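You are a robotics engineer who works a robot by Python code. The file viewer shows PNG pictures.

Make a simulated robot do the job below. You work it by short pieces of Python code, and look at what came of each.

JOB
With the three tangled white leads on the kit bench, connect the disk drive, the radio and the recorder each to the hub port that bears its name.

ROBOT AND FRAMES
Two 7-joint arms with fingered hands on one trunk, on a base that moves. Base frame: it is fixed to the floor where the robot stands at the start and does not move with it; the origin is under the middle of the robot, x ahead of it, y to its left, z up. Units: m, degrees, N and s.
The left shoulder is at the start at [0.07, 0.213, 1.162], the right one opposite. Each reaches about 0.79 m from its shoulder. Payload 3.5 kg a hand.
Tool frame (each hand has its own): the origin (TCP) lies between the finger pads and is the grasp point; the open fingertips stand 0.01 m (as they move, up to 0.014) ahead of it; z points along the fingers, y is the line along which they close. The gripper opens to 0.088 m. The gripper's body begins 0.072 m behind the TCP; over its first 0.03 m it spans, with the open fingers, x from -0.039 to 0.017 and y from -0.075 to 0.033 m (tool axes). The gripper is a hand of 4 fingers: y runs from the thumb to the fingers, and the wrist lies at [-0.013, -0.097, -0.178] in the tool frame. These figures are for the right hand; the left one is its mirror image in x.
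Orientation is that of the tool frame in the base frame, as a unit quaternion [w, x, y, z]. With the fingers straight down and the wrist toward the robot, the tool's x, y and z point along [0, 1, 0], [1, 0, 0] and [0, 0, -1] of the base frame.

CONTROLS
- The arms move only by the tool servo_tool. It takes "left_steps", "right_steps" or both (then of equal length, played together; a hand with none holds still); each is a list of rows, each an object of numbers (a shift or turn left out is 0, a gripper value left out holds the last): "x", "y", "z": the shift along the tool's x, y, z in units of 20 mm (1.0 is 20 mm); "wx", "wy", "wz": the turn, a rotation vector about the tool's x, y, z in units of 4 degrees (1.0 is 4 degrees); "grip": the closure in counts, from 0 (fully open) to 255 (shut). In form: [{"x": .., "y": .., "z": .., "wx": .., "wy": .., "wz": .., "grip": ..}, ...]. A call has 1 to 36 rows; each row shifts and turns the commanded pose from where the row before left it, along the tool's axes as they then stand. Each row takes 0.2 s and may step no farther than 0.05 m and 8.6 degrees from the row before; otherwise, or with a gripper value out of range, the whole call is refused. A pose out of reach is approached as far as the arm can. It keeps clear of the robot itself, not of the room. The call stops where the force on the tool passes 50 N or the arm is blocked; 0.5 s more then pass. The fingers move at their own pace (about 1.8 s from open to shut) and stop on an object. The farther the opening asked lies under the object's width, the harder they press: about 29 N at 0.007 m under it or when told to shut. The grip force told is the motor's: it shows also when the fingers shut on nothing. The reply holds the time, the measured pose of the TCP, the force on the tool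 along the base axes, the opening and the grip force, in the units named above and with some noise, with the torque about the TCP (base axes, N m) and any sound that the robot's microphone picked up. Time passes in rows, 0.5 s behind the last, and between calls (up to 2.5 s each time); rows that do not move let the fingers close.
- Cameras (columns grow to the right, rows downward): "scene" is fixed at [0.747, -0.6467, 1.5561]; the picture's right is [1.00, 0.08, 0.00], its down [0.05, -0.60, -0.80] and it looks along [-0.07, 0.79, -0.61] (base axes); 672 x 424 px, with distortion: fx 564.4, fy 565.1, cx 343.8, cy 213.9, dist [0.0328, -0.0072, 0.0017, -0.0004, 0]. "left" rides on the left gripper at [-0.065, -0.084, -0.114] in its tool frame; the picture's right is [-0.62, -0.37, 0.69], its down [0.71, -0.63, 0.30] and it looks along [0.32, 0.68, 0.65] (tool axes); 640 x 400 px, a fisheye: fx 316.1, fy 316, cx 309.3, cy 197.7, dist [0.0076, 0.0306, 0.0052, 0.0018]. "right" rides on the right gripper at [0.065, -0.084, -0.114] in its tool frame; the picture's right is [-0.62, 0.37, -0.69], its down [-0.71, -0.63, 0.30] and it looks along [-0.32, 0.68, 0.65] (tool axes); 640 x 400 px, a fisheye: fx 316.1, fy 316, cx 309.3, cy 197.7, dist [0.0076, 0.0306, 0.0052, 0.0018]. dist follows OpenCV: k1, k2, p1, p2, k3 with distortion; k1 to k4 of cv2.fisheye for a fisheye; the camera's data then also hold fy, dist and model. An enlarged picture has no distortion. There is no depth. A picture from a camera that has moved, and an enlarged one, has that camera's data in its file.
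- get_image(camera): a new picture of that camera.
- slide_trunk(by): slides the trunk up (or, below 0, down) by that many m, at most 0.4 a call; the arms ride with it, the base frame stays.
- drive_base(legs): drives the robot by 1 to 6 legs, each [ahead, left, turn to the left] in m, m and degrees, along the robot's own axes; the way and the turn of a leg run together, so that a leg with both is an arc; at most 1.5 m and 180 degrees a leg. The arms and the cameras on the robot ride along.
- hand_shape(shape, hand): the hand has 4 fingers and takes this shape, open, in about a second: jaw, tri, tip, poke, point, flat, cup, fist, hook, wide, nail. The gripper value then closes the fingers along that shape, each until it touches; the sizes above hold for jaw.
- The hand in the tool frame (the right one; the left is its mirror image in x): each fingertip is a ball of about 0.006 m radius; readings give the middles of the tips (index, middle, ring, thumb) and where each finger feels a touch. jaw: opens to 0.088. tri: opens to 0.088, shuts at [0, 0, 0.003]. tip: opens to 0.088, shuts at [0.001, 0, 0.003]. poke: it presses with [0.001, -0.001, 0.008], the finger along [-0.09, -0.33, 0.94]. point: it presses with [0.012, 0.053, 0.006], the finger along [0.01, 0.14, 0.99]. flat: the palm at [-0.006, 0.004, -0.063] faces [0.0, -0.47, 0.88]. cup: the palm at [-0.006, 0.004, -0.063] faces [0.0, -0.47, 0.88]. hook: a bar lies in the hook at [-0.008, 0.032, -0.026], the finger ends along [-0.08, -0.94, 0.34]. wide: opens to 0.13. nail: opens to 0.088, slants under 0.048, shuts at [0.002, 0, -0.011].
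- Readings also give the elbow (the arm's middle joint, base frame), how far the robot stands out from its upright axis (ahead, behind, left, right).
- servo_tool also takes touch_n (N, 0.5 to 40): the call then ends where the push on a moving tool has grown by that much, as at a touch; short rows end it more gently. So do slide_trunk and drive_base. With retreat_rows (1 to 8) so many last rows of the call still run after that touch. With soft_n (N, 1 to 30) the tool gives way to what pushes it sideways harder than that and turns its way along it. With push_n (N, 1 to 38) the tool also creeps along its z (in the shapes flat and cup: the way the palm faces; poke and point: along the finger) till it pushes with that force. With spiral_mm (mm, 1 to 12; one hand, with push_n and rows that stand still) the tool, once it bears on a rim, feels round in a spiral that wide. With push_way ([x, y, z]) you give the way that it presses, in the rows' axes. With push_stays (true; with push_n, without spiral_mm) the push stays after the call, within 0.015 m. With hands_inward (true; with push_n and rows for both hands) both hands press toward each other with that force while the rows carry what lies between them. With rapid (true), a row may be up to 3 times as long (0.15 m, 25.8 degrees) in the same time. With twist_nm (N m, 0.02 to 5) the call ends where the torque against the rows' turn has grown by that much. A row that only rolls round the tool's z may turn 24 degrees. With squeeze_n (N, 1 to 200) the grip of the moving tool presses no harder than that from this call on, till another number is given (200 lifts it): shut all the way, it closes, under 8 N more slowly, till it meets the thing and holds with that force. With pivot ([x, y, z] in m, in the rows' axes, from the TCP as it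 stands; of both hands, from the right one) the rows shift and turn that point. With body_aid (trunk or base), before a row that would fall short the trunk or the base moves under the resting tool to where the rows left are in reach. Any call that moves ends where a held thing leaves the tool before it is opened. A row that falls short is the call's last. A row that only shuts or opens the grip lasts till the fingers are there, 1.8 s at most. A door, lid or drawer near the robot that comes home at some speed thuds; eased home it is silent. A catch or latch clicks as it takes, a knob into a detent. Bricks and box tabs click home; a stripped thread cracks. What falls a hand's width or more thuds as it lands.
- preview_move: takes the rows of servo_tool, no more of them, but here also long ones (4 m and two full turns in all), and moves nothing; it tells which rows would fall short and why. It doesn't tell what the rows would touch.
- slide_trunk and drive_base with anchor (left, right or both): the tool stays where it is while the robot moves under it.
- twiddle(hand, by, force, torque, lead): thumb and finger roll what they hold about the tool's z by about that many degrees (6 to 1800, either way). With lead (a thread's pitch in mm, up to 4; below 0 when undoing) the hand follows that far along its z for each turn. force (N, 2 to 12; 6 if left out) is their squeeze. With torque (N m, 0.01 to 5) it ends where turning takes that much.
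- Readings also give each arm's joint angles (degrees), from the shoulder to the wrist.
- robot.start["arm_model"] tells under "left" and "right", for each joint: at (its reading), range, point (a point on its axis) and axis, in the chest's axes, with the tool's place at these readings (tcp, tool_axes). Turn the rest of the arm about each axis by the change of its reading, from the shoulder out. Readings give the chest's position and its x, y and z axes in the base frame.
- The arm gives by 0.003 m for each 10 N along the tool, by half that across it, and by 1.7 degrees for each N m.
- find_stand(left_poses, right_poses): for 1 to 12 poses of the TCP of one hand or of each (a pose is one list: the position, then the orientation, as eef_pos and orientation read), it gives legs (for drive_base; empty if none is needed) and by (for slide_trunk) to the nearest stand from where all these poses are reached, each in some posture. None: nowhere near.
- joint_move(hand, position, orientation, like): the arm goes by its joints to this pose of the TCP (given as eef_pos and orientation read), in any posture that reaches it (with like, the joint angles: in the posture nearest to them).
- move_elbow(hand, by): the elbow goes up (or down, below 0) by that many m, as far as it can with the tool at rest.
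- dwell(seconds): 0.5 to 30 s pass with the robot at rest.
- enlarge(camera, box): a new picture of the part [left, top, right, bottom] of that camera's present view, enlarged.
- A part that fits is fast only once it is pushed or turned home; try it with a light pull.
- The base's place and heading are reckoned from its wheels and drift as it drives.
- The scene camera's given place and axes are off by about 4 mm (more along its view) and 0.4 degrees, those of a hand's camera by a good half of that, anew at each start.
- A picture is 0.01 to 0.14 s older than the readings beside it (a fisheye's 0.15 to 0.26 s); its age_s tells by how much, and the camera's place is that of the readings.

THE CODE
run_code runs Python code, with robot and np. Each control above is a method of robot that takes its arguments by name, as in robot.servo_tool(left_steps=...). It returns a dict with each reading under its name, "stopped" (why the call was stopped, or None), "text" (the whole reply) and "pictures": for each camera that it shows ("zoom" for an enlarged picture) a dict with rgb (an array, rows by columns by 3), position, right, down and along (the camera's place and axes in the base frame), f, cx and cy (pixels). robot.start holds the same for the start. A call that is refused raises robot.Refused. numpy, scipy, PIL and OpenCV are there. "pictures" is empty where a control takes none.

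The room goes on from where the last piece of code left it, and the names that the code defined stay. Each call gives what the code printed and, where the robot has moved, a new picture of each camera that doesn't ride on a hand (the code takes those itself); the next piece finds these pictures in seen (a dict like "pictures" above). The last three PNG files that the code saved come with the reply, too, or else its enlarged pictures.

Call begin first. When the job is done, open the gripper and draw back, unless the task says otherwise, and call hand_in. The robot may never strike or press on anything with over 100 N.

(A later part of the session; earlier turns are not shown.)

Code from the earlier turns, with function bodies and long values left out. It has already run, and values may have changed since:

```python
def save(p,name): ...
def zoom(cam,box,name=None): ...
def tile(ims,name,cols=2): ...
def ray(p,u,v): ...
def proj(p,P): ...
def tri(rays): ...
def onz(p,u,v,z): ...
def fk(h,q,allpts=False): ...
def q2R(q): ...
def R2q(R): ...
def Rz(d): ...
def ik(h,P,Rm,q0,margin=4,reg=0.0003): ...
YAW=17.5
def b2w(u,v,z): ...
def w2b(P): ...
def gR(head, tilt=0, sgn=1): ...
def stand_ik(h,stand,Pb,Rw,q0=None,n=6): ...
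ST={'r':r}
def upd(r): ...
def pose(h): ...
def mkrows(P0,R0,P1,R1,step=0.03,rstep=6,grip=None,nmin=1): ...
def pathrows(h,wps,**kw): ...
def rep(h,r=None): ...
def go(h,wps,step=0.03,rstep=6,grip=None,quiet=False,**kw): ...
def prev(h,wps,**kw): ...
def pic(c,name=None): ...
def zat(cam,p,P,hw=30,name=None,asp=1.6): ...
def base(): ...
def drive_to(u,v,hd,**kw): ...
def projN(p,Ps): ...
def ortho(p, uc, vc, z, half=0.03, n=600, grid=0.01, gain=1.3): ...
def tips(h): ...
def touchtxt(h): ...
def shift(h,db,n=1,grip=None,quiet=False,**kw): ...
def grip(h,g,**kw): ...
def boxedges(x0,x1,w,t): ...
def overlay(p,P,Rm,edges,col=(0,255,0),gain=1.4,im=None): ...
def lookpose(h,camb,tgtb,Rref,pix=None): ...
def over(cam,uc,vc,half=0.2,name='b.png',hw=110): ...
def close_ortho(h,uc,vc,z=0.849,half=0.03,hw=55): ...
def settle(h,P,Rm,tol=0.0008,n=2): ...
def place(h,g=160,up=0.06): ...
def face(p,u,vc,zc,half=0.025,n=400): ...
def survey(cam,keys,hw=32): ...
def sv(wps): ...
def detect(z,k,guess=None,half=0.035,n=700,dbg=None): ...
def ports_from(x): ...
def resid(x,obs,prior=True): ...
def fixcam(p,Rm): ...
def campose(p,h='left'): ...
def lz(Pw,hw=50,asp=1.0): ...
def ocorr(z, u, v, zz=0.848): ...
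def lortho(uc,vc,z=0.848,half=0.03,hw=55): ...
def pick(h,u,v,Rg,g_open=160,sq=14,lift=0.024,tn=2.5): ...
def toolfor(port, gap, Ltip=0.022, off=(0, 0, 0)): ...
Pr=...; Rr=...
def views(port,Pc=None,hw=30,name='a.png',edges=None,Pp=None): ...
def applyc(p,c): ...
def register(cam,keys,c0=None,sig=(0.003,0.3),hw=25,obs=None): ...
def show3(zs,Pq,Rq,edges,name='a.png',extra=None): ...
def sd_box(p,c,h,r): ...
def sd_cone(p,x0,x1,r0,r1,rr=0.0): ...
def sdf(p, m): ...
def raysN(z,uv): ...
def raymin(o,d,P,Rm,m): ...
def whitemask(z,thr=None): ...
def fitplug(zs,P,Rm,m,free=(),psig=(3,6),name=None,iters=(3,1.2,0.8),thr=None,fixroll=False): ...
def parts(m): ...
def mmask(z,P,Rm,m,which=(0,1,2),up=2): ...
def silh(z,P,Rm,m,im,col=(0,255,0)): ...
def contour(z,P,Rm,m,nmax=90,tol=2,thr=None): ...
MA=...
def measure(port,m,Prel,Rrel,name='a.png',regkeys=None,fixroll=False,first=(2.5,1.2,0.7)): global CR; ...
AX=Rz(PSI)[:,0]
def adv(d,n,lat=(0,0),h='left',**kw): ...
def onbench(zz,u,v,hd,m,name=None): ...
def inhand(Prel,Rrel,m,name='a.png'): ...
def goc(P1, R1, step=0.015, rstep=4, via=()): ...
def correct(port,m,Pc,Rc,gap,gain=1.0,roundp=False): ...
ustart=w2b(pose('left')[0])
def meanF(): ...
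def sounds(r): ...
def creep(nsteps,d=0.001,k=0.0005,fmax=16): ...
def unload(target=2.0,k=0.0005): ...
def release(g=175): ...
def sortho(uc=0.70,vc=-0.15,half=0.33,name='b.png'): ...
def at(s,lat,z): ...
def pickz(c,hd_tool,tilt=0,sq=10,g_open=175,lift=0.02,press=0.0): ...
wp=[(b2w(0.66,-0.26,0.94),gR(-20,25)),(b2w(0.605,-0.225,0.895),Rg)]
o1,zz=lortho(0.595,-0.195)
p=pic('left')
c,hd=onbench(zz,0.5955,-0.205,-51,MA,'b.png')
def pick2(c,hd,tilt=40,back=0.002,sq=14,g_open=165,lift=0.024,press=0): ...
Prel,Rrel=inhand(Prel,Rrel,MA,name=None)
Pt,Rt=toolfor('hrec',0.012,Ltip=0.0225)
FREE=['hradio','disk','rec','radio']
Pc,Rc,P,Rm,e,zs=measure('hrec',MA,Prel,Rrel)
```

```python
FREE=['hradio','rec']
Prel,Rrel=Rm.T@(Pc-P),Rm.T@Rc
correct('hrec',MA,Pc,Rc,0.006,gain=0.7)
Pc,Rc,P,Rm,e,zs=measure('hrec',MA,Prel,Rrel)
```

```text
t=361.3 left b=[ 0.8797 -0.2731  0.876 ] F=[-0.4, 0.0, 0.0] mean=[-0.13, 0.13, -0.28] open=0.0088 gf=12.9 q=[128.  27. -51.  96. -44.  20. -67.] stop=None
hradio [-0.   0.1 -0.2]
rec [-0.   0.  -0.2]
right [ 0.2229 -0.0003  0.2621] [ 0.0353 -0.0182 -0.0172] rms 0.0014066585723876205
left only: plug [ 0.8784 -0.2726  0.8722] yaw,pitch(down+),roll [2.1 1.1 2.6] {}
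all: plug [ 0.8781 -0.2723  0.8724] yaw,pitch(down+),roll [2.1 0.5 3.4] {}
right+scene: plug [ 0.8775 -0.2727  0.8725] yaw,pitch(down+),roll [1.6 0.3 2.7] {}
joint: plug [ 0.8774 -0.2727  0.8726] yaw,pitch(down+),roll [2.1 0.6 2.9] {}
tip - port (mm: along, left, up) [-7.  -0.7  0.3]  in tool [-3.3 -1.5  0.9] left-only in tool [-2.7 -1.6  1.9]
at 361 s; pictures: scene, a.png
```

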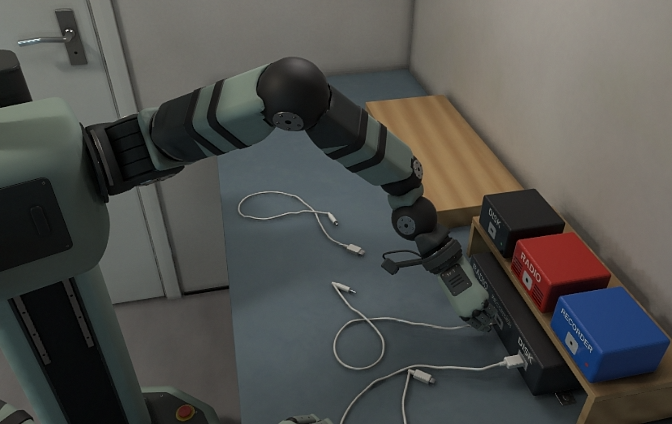

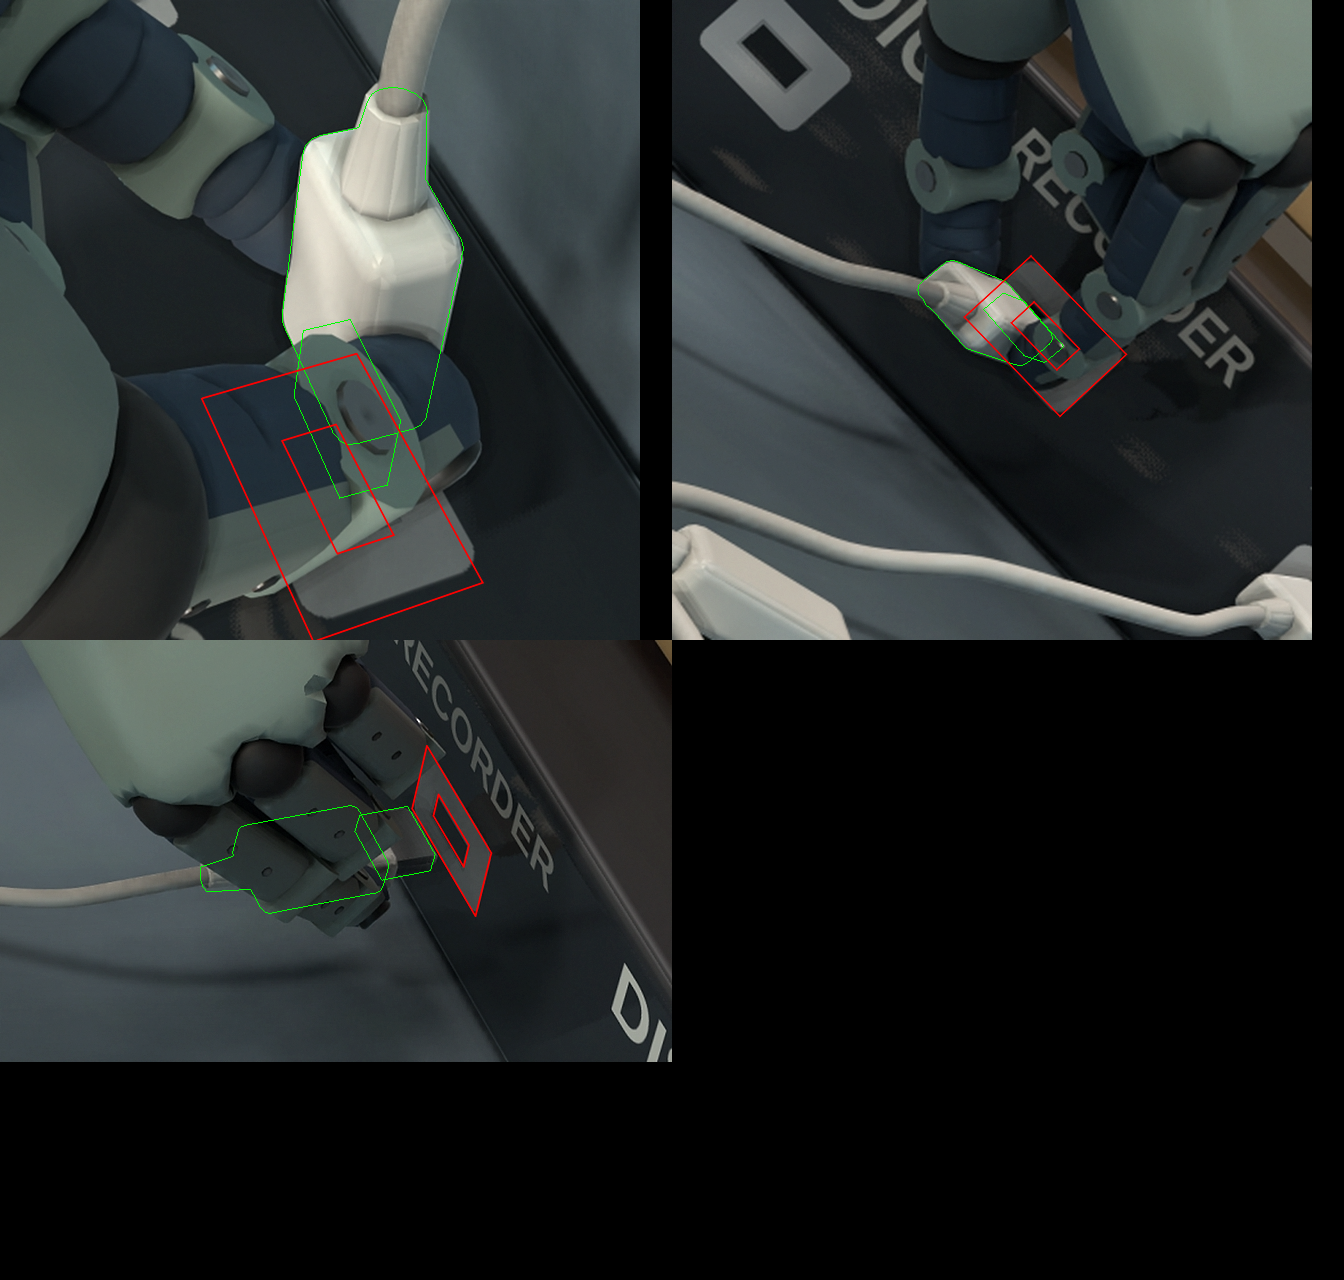

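```python
def creep(nsteps,d=0.0012,k=0.0005,fmax=15,after=3.0):
    snapF=None
    for i in range(nsteps):
        F=meanF(); lat=np.clip(F[1:]*k*(np.abs(F[1:])>0.35),-0.001,0.001)
        dd=d if np.abs(F[1:]).max()<1.5 else 0.0
        P,Rm=pose('left'); v=Rm.T@b2w(*(AX*dd+np.r_[0,lat]))/0.02
        r=upd(robot.servo_tool(left_steps=[dict(x=float(v[0]),y=float(v[1]),z=float(v[2])),{},{},{}]))
        F=meanF(); ft=r['left_fingertips']
        print(i,np.round((w2b(pose('left')[0])-ustart)*1000,1),'F',np.round(F,1),ft[0],ft[3],r['left_grasp_force'],r['stopped'],sounds(r))
        if sounds(r) and snapF is None: snapF=-F[0]
        if -F[0]>fmax or r['stopped'] or (snapF is not None and -F[0]>snapF+after): break
    return snapF
ustart=w2b(pose('left')[0])
correct('hrec',MA,Pc,Rc,0.003,gain=0.6)
creep(8,fmax=5)
z1,z2,z3=views('hrec',hw=22)
```

```text
t=362.8 left b=[ 0.8835 -0.2716  0.8759] F=[0.3, -0.1, -0.4] mean=[-0.01, -0.43, 0.29] open=0.0088 gf=12.7 q=[128.  28. -51.  94. -46.  21. -69.] stop=None
0 [5.  0.8 0.3] F [-0.3  0.2 -0.2] [-0.0005, 0.0103, 0.0047] [-0.0012, -0.0129, 0.0016] 13.2 None []
1 [ 5.9  1.3 -1.4] F [-0.5 -0.4 -0.2] [-0.0005, 0.0103, 0.0047] [-0.0012, -0.0129, 0.0016] 13.2 None []
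2 [6.  0.2 0.7] F [-1.4  0.3  0. ] [-0.0005, 0.0103, 0.0047] [-0.0012, -0.0129, 0.0016] 13.5 None []
3 [8.  0.6 0.5] F [-3.3 -0.2  0.2] [0.0008, 0.0099, 0.0044] [-0.0009, -0.0129, 0.002] 28.8 None []
4 [8.9 0.1 0.9] F [-4.5  0.2  0.6] [0.0008, 0.0099, 0.0044] [-0.0009, -0.0129, 0.002] 29.4 None []
5 [ 9.3 -0.   1.2] F [-5.3  0.4  0.6] [0.0008, 0.0099, 0.0044] [-0.0009, -0.0129, 0.002] 29.9 None []
at 369 s; pictures: scene, a.png
```

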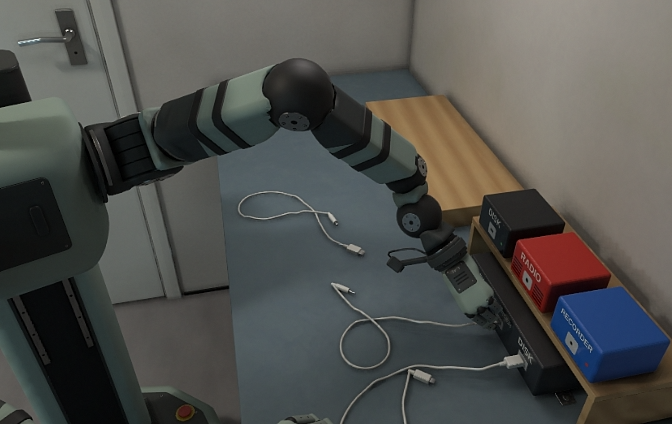

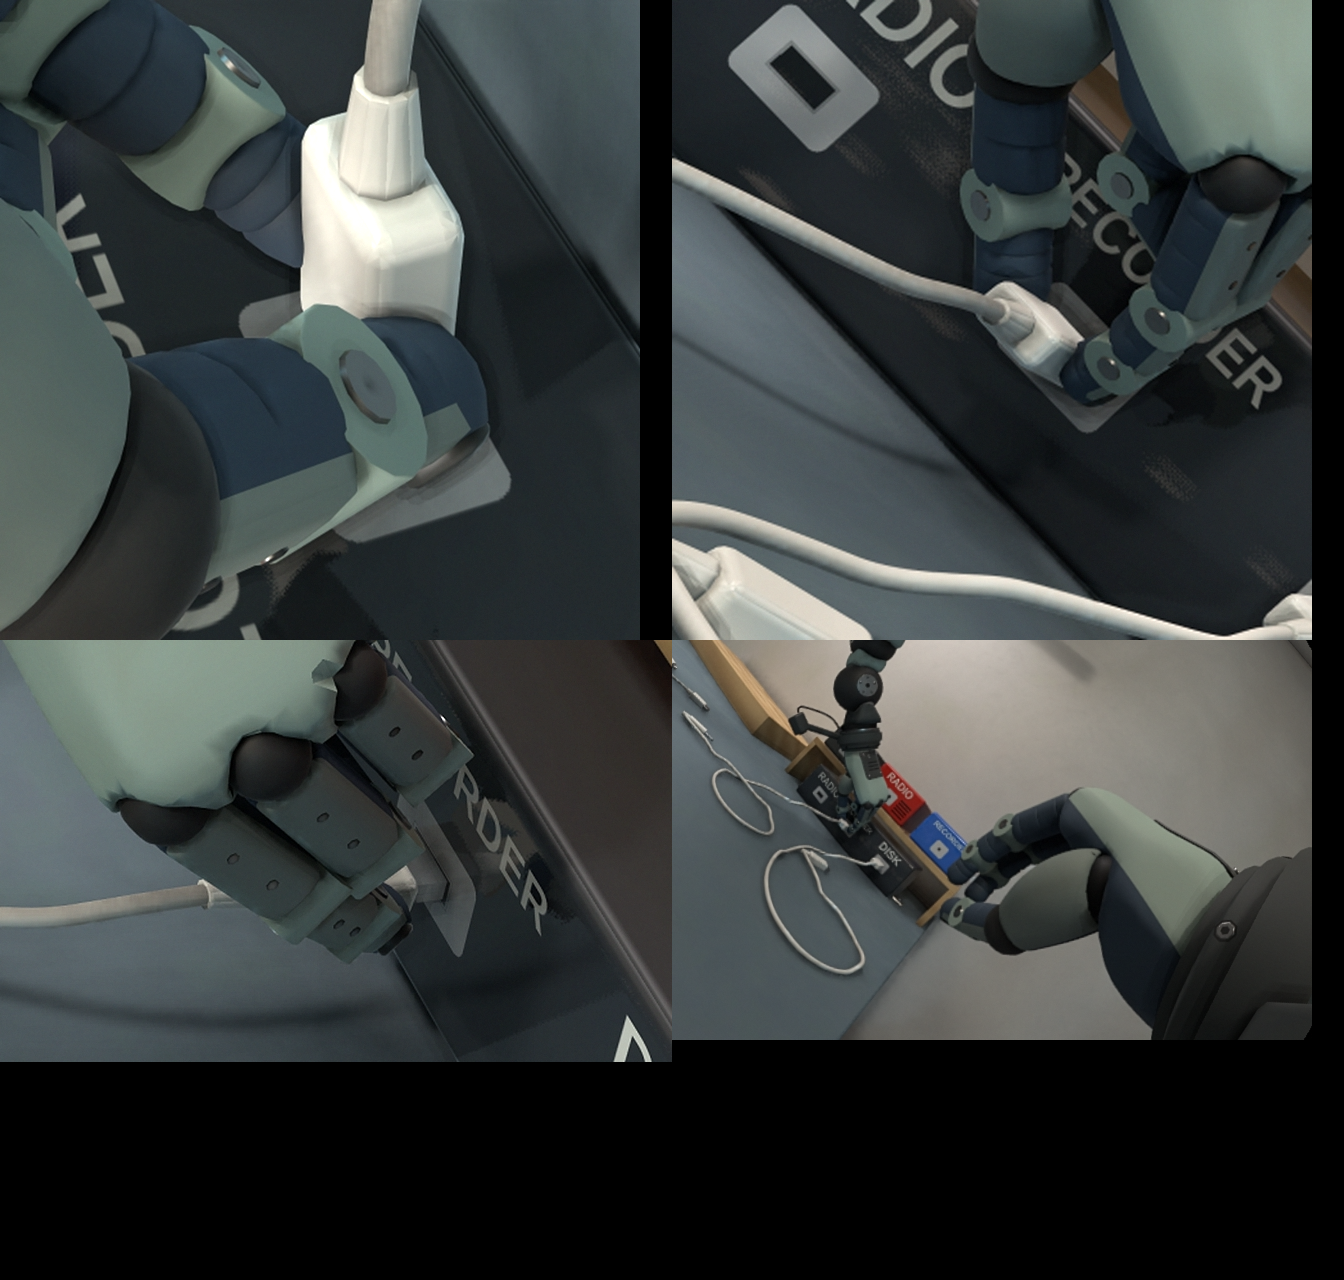

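```python
sf=creep(20,fmax=16)
if sf is not None:
    unload(2.0); adv(0.001,1); release(); upd(robot.dwell(seconds=0.5))
zz=zoom('scene',[465,295,550,385],'a.png')
```

```text
0 [ 9.6 -0.6  1. ] F [-7.2 -0.3  0.6] [0.0008, 0.0099, 0.0044] [-0.0009, -0.0129, 0.002] 28.9 None []
1 [10.3 -0.6  0.6] F [-7.8 -0.4  0.6] [0.0008, 0.0099, 0.0044] [-0.0009, -0.0129, 0.002] 29.5 None []
2 [11.6 -0.6  1.9] F [-7.5  0.4  0.8] [0.0, 0.0112, 0.004] [-0.0009, -0.0129, 0.002] 29.0 None []
3 [11.5 -0.8  1.8] F [-8.9 -0.2  0. ] [-0.0008, 0.0105, 0.0036] [-0.0009, -0.0129, 0.002] 29.3 None []
4 [12.9  0.6  2.3] F [-9.7  0.8 -0.2] [-0.0008, 0.0105, 0.0036] [-0.0009, -0.0129, 0.002] 29.0 None []
5 [13.3  0.5  2.4] F [-9.9 -0.5 -0.8] [-0.0008, 0.0105, 0.0036] [-0.0009, -0.0129, 0.002] 29.3 None []
6 [14.3  0.5  2.6] F [-10.1   0.6  -1. ] [-0.0008, 0.0105, 0.0036] [-0.0009, -0.0129, 0.002] 28.8 None []
7 [14.8  1.1  1.3] F [-10.4   0.4  -0.5] [-0.0008, 0.0105, 0.0036] [-0.0009, -0.0129, 0.002] 28.9 None []
8 [17.  -0.2  2.1] F [-11.3   0.8   0.8] [-0.0008, 0.0105, 0.0036] [-0.0009, -0.0129, 0.002] 29.1 None ['heard: snap']
9 [17.5  0.   2.3] F [-12.3   0.6   0.1] [-0.0008, 0.0105, 0.0036] [-0.0009, -0.0129, 0.002] 29.8 None []
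10 [17.6  1.3  2.4] F [-13.9   0.4  -0.5] [-0.0008, 0.0105, 0.0036] [-0.0009, -0.0129, 0.002] 28.7 None []
11 [18.   1.   2.2] F [-16.4   0.9   0.3] [-0.0026, 0.0105, 0.0036] [-0.0009, -0.0129, 0.002] 29.1 None []
0 [17.6  1.2  2.1] F [-12.1  -0.5  -1. ] None []
1 [16.3  0.8  0.8] F [-8.1 -0.3 -1. ] None []
2 [14.8  0.1  0. ] F [-4.5  0.  -0.6] None []
3 [14.5  1.6 -1.4] F [ 0.6 -1.6 -0.8] None []
4 [14.2  1.4 -1.5] F [ 3.  -0.4 -0.9] None []
t=385.5 left b=[ 0.8941 -0.2717  0.8745] F=[1.4, 0.6, -1.2] mean=None open=0.0067 gf=29.1 q=[127.  30. -51.  92. -45.  20. -68.] stop=None
    [[-0.0008, 0.0103, 0.0041], [0.007, -0.0025, -0.0493], [0.0209, -0.0046, -0.0553], [0.0022, -0.0115, 0.0026]] ['left_touch: [[-0.0012, 0.0079, 0.0046], -, -, [0.0011, -0.009, 0.0019]]'] []
t=387.5 left b=[ 0.8937 -0.2726  0.8748] F=[0.1, -0.3, 0.3] mean=[0.51, 0.26, -0.36] open=0.0267 gf=0.0 q=[127.  30. -51.  92. -45.  19. -68.] stop=None
[]
t=388.9 left b=[ 0.8811 -0.2709  0.8956] F=[0.0, 0.0, -0.2] mean=None open=0.0267 gf=0.1 q=[131.  26. -53.  96. -46.  19. -69.] stop=None
[]
t=390.3 left b=[ 0.8412 -0.2708  0.9372] F=[-0.7, 0.8, -0.9] mean=None open=0.0267 gf=0.1 q=[138.  18. -57. 108. -48.  19. -70.] stop=None
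at 391 s; pictures: scene, a.png
```

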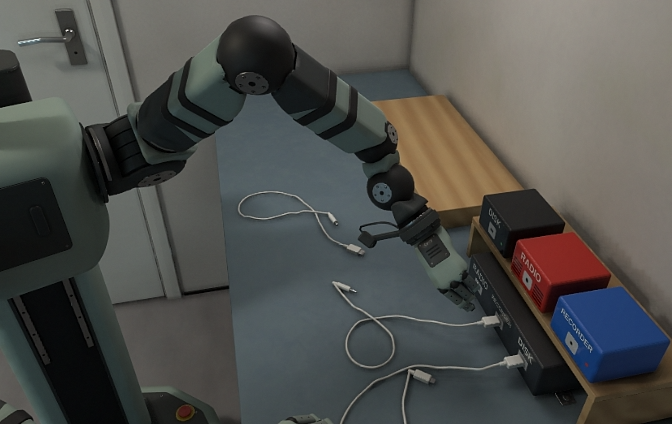

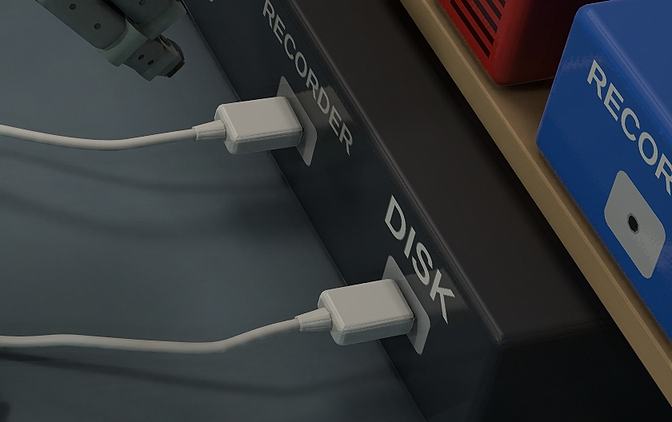

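```python
Rg=gR(-47,40)
wp=[(b2w(0.78,-0.15,0.94),gR(-20,35)),(b2w(0.735,-0.045,0.895),Rg)]
prev('left',wp+[(b2w(0.727,-0.018,0.849),Rg),(b2w(0.74,-0.03,0.88),Rg),(b2w(0.82,-0.15,0.88),gR(-10,40)),(b2w(0.89,-0.191,0.875),gR(0,40))])
b=base(); st=(b[0],b[1],b[2],1.106)
for Rw in (gR(-47,40),gR(-47,0),gR(133,0)):
    print(stand_ik('left',st,(0.727,-0.018,0.849),Rw,q0=ST['r']['left_joint angles'],n=4))
```

```text
every row is in reach
left fingertips at the last pose, as now bent (base frame): [[0.914, 0.067, 0.872], [0.886, 0.082, 0.909], [0.891, 0.087, 0.923], [0.902, 0.105, 0.872]]
(array([ 85.3099, 141.2847,  77.2033, 106.4301,  43.0766, -43.385 , 166.1767]), np.float64(4.956056092880856e-06))
(array([ 147.7997,   55.0274,  -80.2538,   88.4822,  -69.8064,  -50.8806, -107.3691]), np.float64(1.589031879971996e-06))
(array([120.6734,   8.5007, -60.4367, 134.611 , -10.4147,  12.2897,  71.4698]), np.float64(7.859757404892862e-07))
at 391 s; pictures: scene
```

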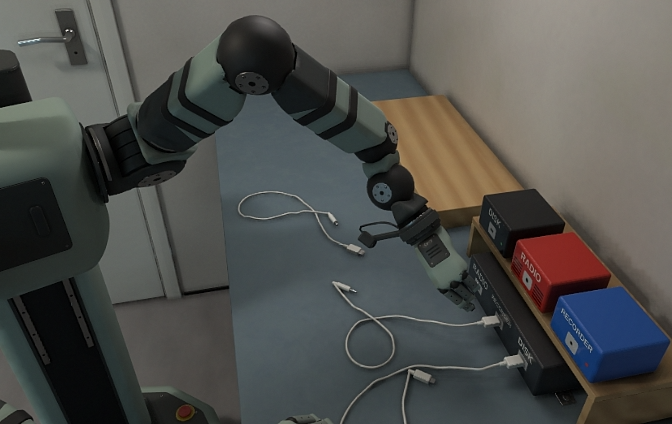

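```python
go('left',wp,grip=165,step=0.02,rstep=4); upd(robot.dwell(seconds=0.5)); print(ST['r']['left_elbow'])
o1,zz=lortho(0.727,-0.018); p=pic('left'); tile([o1,p['rgb']],'a.png')
prev('left',[(b2w(0.725,-0.016,0.875),Rg),(b2w(0.725,-0.016,0.845),Rg),(b2w(0.725,-0.016,0.875),Rg)])
```

```text
t=394.0 left b=[ 0.7362 -0.0462  0.8934] F=[-0.5, -0.9, 0.4] mean=None open=0.0304 gf=0.0 q=[ 166.   53. -101.  107.  -81.  -32. -142.] stop=None
   err mm [ 1.2 -1.2 -1.6] deg 0.3
[0.5928, 0.2234, 1.255]
every row is in reach
left fingertips at the last pose, as now bent (base frame): [[0.686, 0.183, 0.872], [0.679, 0.215, 0.909], [0.686, 0.215, 0.923], [0.707, 0.221, 0.873]]
at 394 s; pictures: scene, a.png
```

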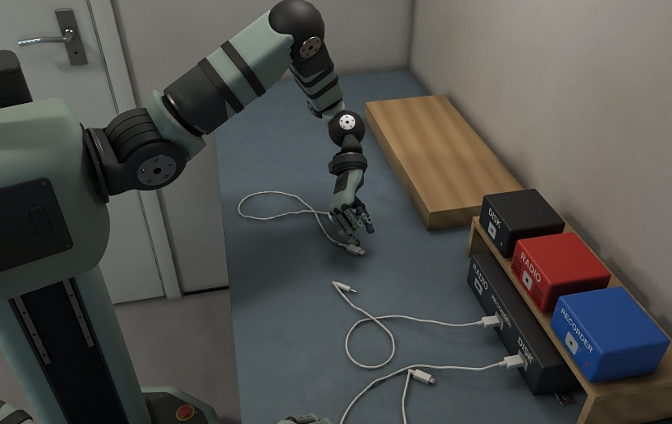

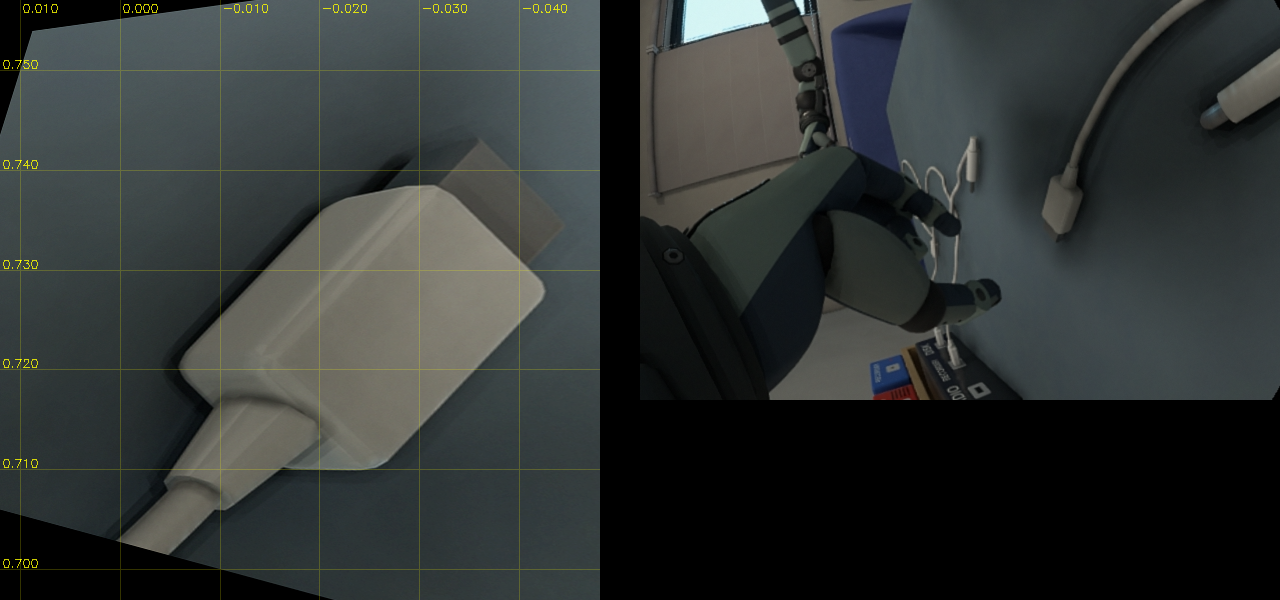

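```python
c,hd=onbench(zz,0.7243,-0.0265,-43,MA,'b.png')
assert abs(c[0]-0.7243)<0.002 and abs(c[1]+0.0265)<0.002 and abs(hd+43)<4
Prel,Rrel=pick2(c,hd,sq=14,back=0.003)
Prel,Rrel=inhand(Prel,Rrel,MA)
```

```text
plug [ 0.7239 -0.0234  0.8479] yaw,pitch(down+),roll [-42.1  -2.   -1.1] {}
on bench [ 0.7243 -0.0279  0.8445] -42.1
corr [-0.0009 -0.0015]
t=398.6 left b=[ 0.7195 -0.0246  0.8484] F=[-0.1, 1.0, 0.0] mean=None open=0.0315 gf=0.0 q=[ 166.   61. -104.  109.  -81.  -26. -149.] stop=stopped in row 4 (left hand): the force on the tool changed by as much as was asked; the commanded pose now lies on the row's line, as far along as the tool got
[[ 0.7072 -0.0418  0.8461]
 [ 0.735  -0.0095  0.8473]]
cam-based [ 0.7194 -0.025   0.8493]
t=400.1 left b=[ 0.7194 -0.0243  0.8485] F=[-0.5, 0.0, 1.7] mean=[-0.15, -0.05, 1.21] open=0.013 gf=6.4 q=[ 166.   61. -105.  108.  -81.  -26. -149.] stop=None
[[0.0001, 0.0094, 0.0037], [0.0074, -0.0028, -0.0429], [0.0211, -0.0061, -0.0486], [0.0002, -0.0137, 0.0018]] ['left_touch: [[-0.0004, 0.0083, 0.0041], -, -, [-0.0005, -0.0103, 0.0018]]']
t=400.9 left b=[ 0.7194 -0.0242  0.8485] F=[-0.1, -0.3, 1.4] mean=[0.03, -0.23, 1.77] open=0.0134 gf=6.7 q=[ 166.   61. -105.  108.  -81.  -26. -149.] stop=None
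[[0.0005, 0.0109, 0.0031], [0.0068, -0.0031, -0.0482], [0.0204, -0.0064, -0.054], [0.0002, -0.0137, 0.0018]] ['left_touch: [[-0.0012, 0.0073, 0.0044], -, -, [0.0, -0.0096, 0.0017]]']
t=402.1 left b=[ 0.7199 -0.0258  0.8736] F=[-0.9, 0.6, 0.1] mean=None open=0.0134 gf=6.2 q=[ 166.   57. -106.  110.  -83.  -28. -147.] stop=None
[[0.0005, 0.0109, 0.0031], [0.0071, -0.0019, -0.0484], [0.0211, -0.0043, -0.0551], [0.0001, -0.0152, 0.0021]] ['left_touch: [[0.0002, 0.0075, 0.0031], -, -, [0.0005, -0.0106, 0.0016]]']
plug [ 0.7225 -0.0285  0.8683] yaw,pitch(down+),roll [-43.5  -1.6   0.4] {}
prior [ 1.2 -1.1  7.3] fit [ 1.8 -0.   6.2] turn [ 0.2 -1.7 -1.4]
at 402 s; pictures: scene, b.png, a.png
```

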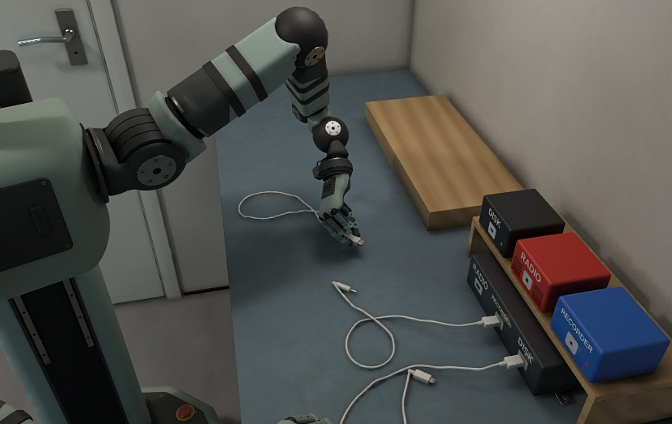

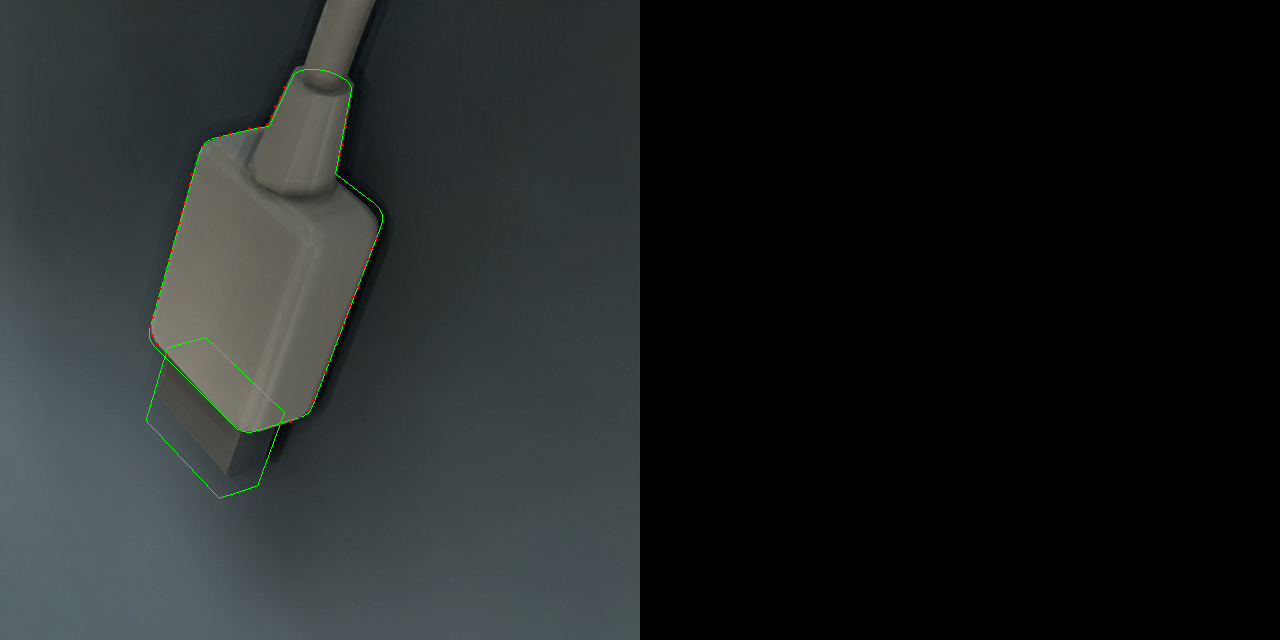

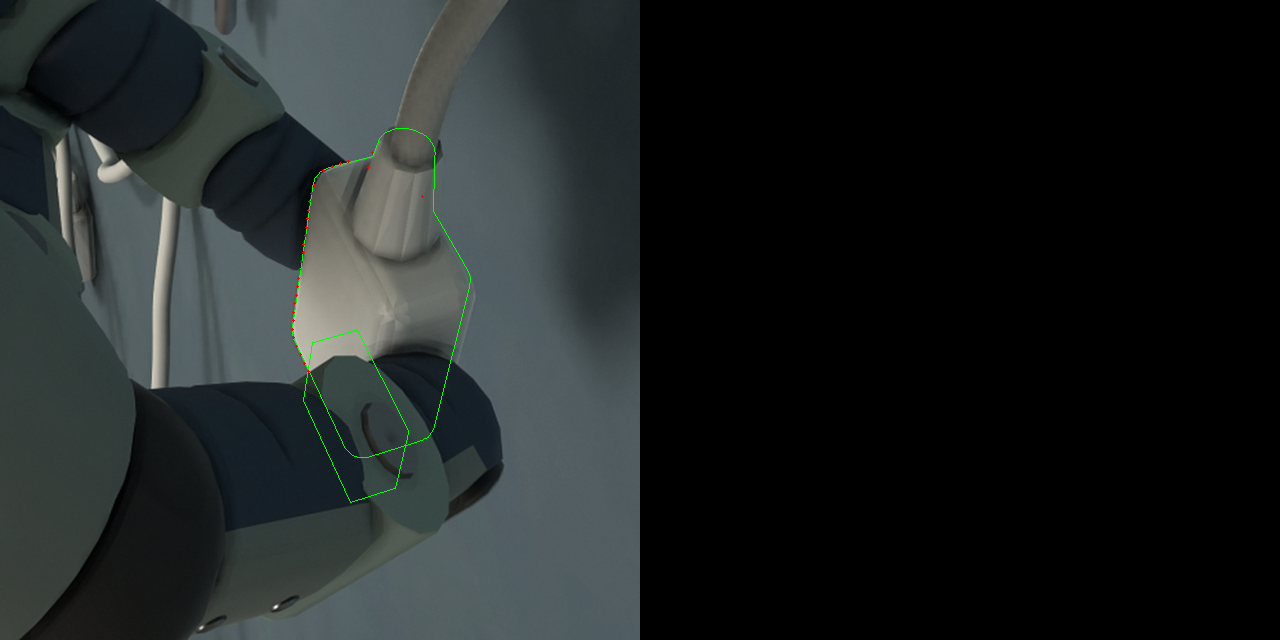

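```python
go('left',[(b2w(0.78,-0.09,0.878),gR(-35,40)),(b2w(0.81,-0.16,0.88),gR(-12,40)),(b2w(0.835,-0.19,0.878),gR(0,40))],step=0.012,rstep=3)
grip('left',255,squeeze_n=30)
upd(robot.dwell(seconds=0.5))
Prel,Rrel=inhand(Prel,Rrel,MA,name=None)
Pt,Rt=toolfor('hradio',0.012,Ltip=0.0225)
goc(Pt,Rt)
FREE=['disk','rec','radio']
Pc,Rc,P,Rm,e,zs=measure('hradio',MA,Prel,Rrel)
sortho()
```

```text
t=406.6 left b=[ 0.8357 -0.1882  0.8766] F=[0.5, 0.1, 0.4] mean=None open=0.0142 gf=6.7 q=[146.  37. -58. 115. -46.  23. -97.] stop=None
   err mm [ 0.7  1.8 -1.4] deg 0.38
t=407.3 left b=[ 0.8355 -0.1877  0.8768] F=[0.8, 0.4, 0.3] mean=[0.02, -0.14, -0.1] open=0.012 gf=12.8 q=[146.  37. -58. 115. -46.  23. -97.] stop=None
[[-0.0047, 0.011, 0.0038], [0.0071, -0.0019, -0.0484], [0.0217, -0.0033, -0.0554], [0.0014, -0.0138, 0.0016]] ['left_touch: [[-0.0037, 0.0069, 0.0039], -, -, [0.0001, -0.0088, 0.0022]]']
plug [ 0.8397 -0.1887  0.8716] yaw,pitch(down+),roll [-6.8 -0.7  6.1] {}
prior [ 1.8 -0.   6.2] fit [-0.6  0.6  7.2] turn [ 5.   0.5 -5.4]
t=410.1 left b=[ 0.8664 -0.1911  0.8762] F=[-0.4, 0.0, -0.5] mean=[0.04, 0.1, -0.22] open=0.0106 gf=12.6 q=[146.  41. -56. 110. -43.  26. -87.] stop=None
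disk not found
radio [-0.  -1.   0.9]
rec [ 0.  -0.8  0.7]
right [-0.0944  0.1046  0.0326] [-0.0477  0.0032  0.0486] rms 0.020147321422627998
left only: plug [ 0.8686 -0.1901  0.8724] yaw,pitch(down+),roll [11.5  5.  -8.3] {}
all: plug [ 0.8678 -0.1894  0.8725] yaw,pitch(down+),roll [ 15.4   3.4 -11.4] {}
right+scene: plug [ 0.8693 -0.1891  0.8722] yaw,pitch(down+),roll [11.9  2.4 -8.8] {}
joint: plug [ 0.8688 -0.1887  0.8722] yaw,pitch(down+),roll [ 16.    3.4 -10.4] {}
tip - port (mm: along, left, up) [-15.    8.8  -1.1]  in tool [-0.6 -0.7  5.7] left-only in tool [-0.9  0.7  5.4]
at 411 s; pictures: scene, a.png, b.png
```

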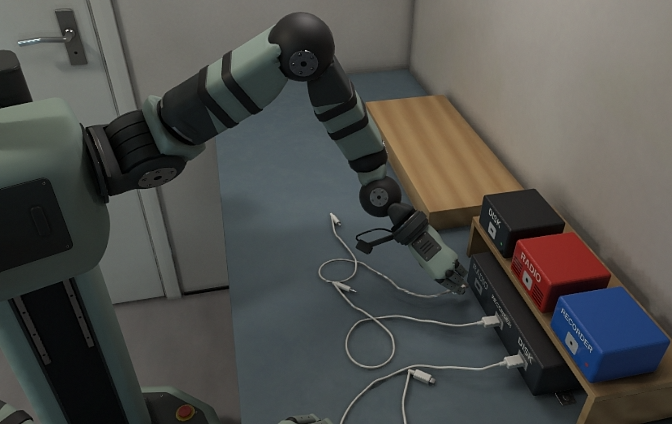

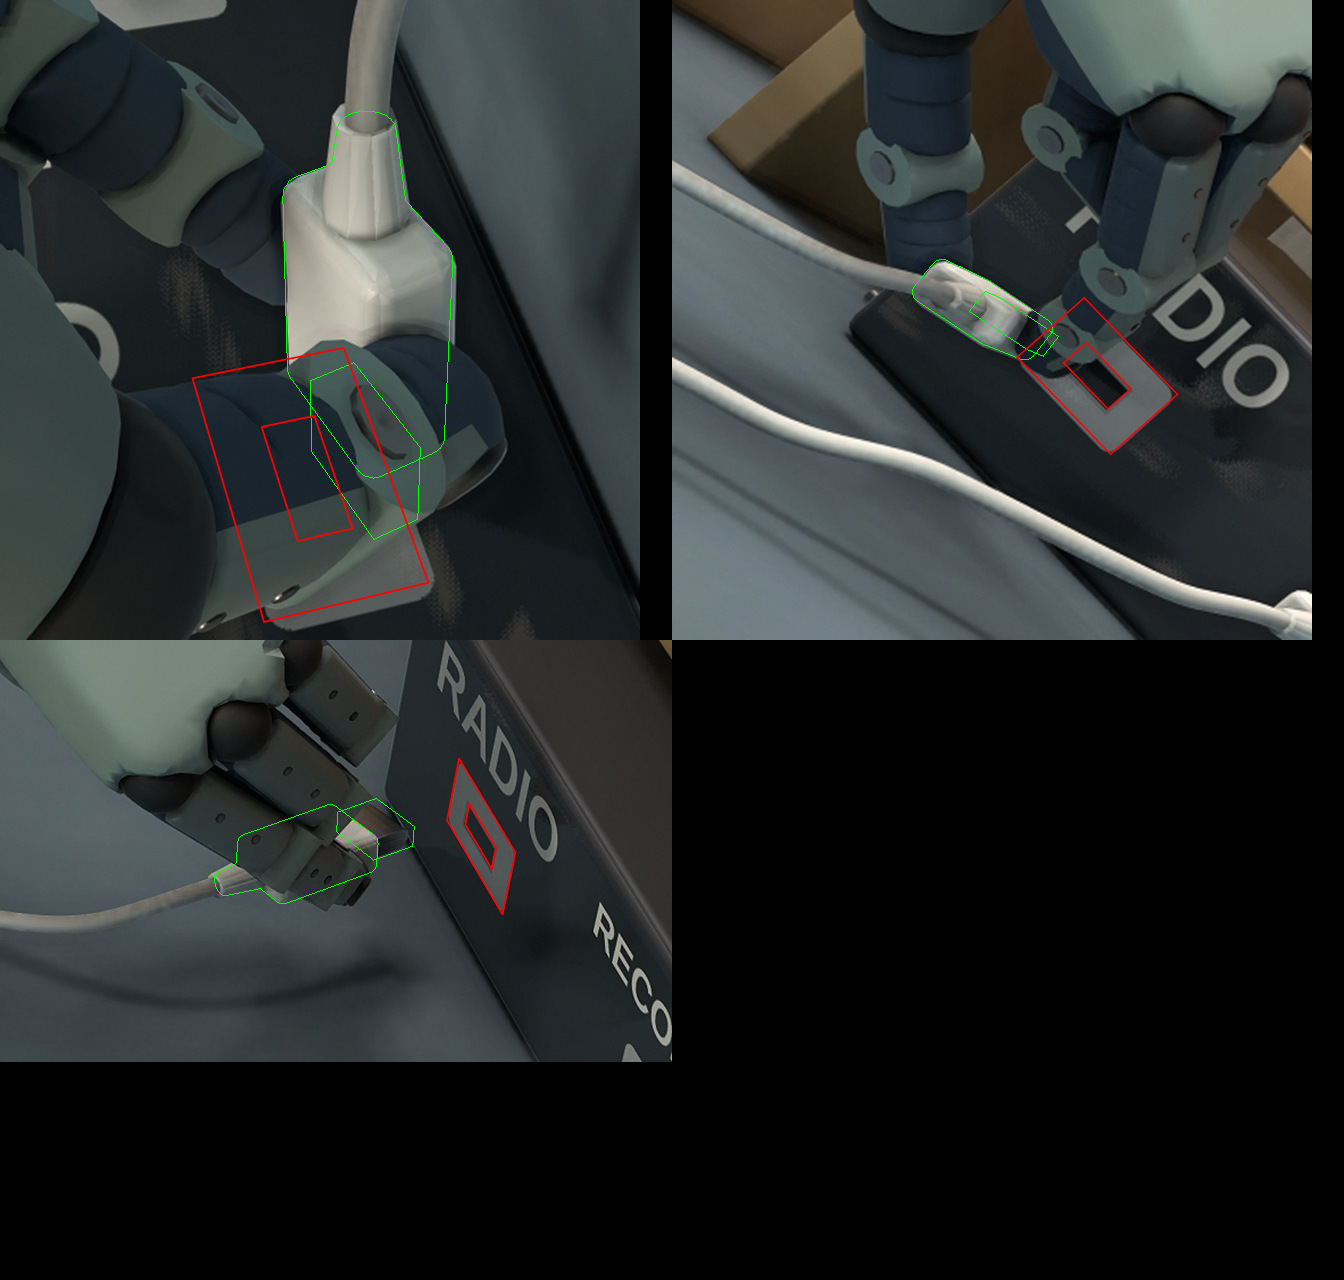

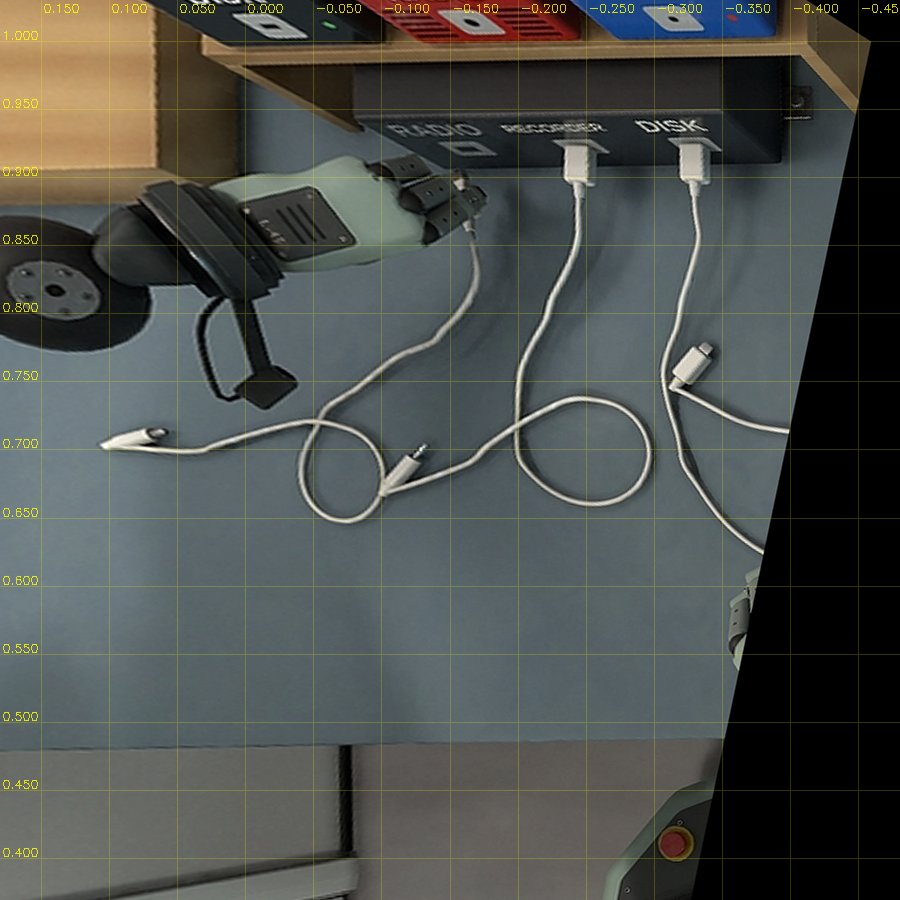

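```python
Prel,Rrel=Rm.T@(Pc-P),Rm.T@Rc
correct('hradio',MA,Pc,Rc,0.012,gain=0.9)
for i in range(2):
    upd(robot.dwell(seconds=0.7)); print(ST['r']['left_fingertips'],touchtxt('left'))
    Pc,Rc,P,Rm,e,zs=measure('hradio',MA,Prel,Rrel); Prel,Rrel=Rm.T@(Pc-P),Rm.T@Rc
```

```text
t=414.6 left b=[ 0.8684 -0.1957  0.8759] F=[0.1, 0.6, 0.4] mean=[0.64, 0.03, -0.16] open=0.0122 gf=13.2 q=[142.  38. -57. 104. -47.  15. -96.] stop=None
[[-0.0003, 0.0106, 0.0031], [0.0071, -0.0019, -0.0484], [0.0217, -0.0033, -0.0554], [0.0002, -0.0127, 0.0018]] ['left_touch: [[-0.001, 0.0069, 0.0029], -, -, [-0.0003, -0.0093, 0.0021]]']
disk not found
radio [-0.  -0.9 -0.4]
rec [-0.  -0.9 -0.4]
right [-0.1858  0.4034  0.1447] [-0.0263 -0.0134  0.1072] rms 0.005596824966369182
left only: plug [ 0.8731 -0.1939  0.8728] yaw,pitch(down+),roll [ 2.6 -1.9  3.6] {}
all: plug [ 0.8713 -0.1928  0.8737] yaw,pitch(down+),roll [-4.9  1.6  6.6] {}
right+scene: plug [ 0.8722 -0.1895  0.8737] yaw,pitch(down+),roll [ 2.4 -1.5  3.6] {}
joint: plug [ 0.8725 -0.1902  0.8734] yaw,pitch(down+),roll [-3.2  1.1  3.9] {}
tip - port (mm: along, left, up) [-10.6  -0.3   0.8]  in tool [ 0.5 -4.2  4.4] left-only in tool [ 1.1 -0.7  5.3]
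[[-0.0003, 0.0106, 0.0031], [0.0071, -0.0019, -0.0484], [0.0217, -0.0033, -0.0554], [0.0002, -0.0127, 0.0018]] ['left_touch: [[-0.0016, 0.0069, 0.0025], -, -, [-0.0002, -0.009, 0.0022]]']
disk not found
radio [-0.  0. -0.]
rec [-0. -0. -0.]
right [-0.0985  0.493   0.1697] [-0.0301 -0.0203  0.107 ] rms 0.007144841432313097
left only: plug [ 0.8709 -0.1923  0.8739] yaw,pitch(down+),roll [-4.7  1.5  6.4] {}
all: plug [ 0.8714 -0.1928  0.8737] yaw,pitch(down+),roll [-4.8  1.4  6.7] {}
right+scene: plug [ 0.8716 -0.1925  0.8735] yaw,pitch(down+),roll [-4.8  1.4  7. ] {}
joint: plug [ 0.8716 -0.1925  0.8736] yaw,pitch(down+),roll [-5.1  1.5  7.2] {}
tip - port (mm: along, left, up) [-11.5  -3.3   0.9]  in tool [ 0.3 -1.9  3.7] left-only in tool [-0.1 -2.1  3. ]
at 416 s; pictures: scene, a.png
```

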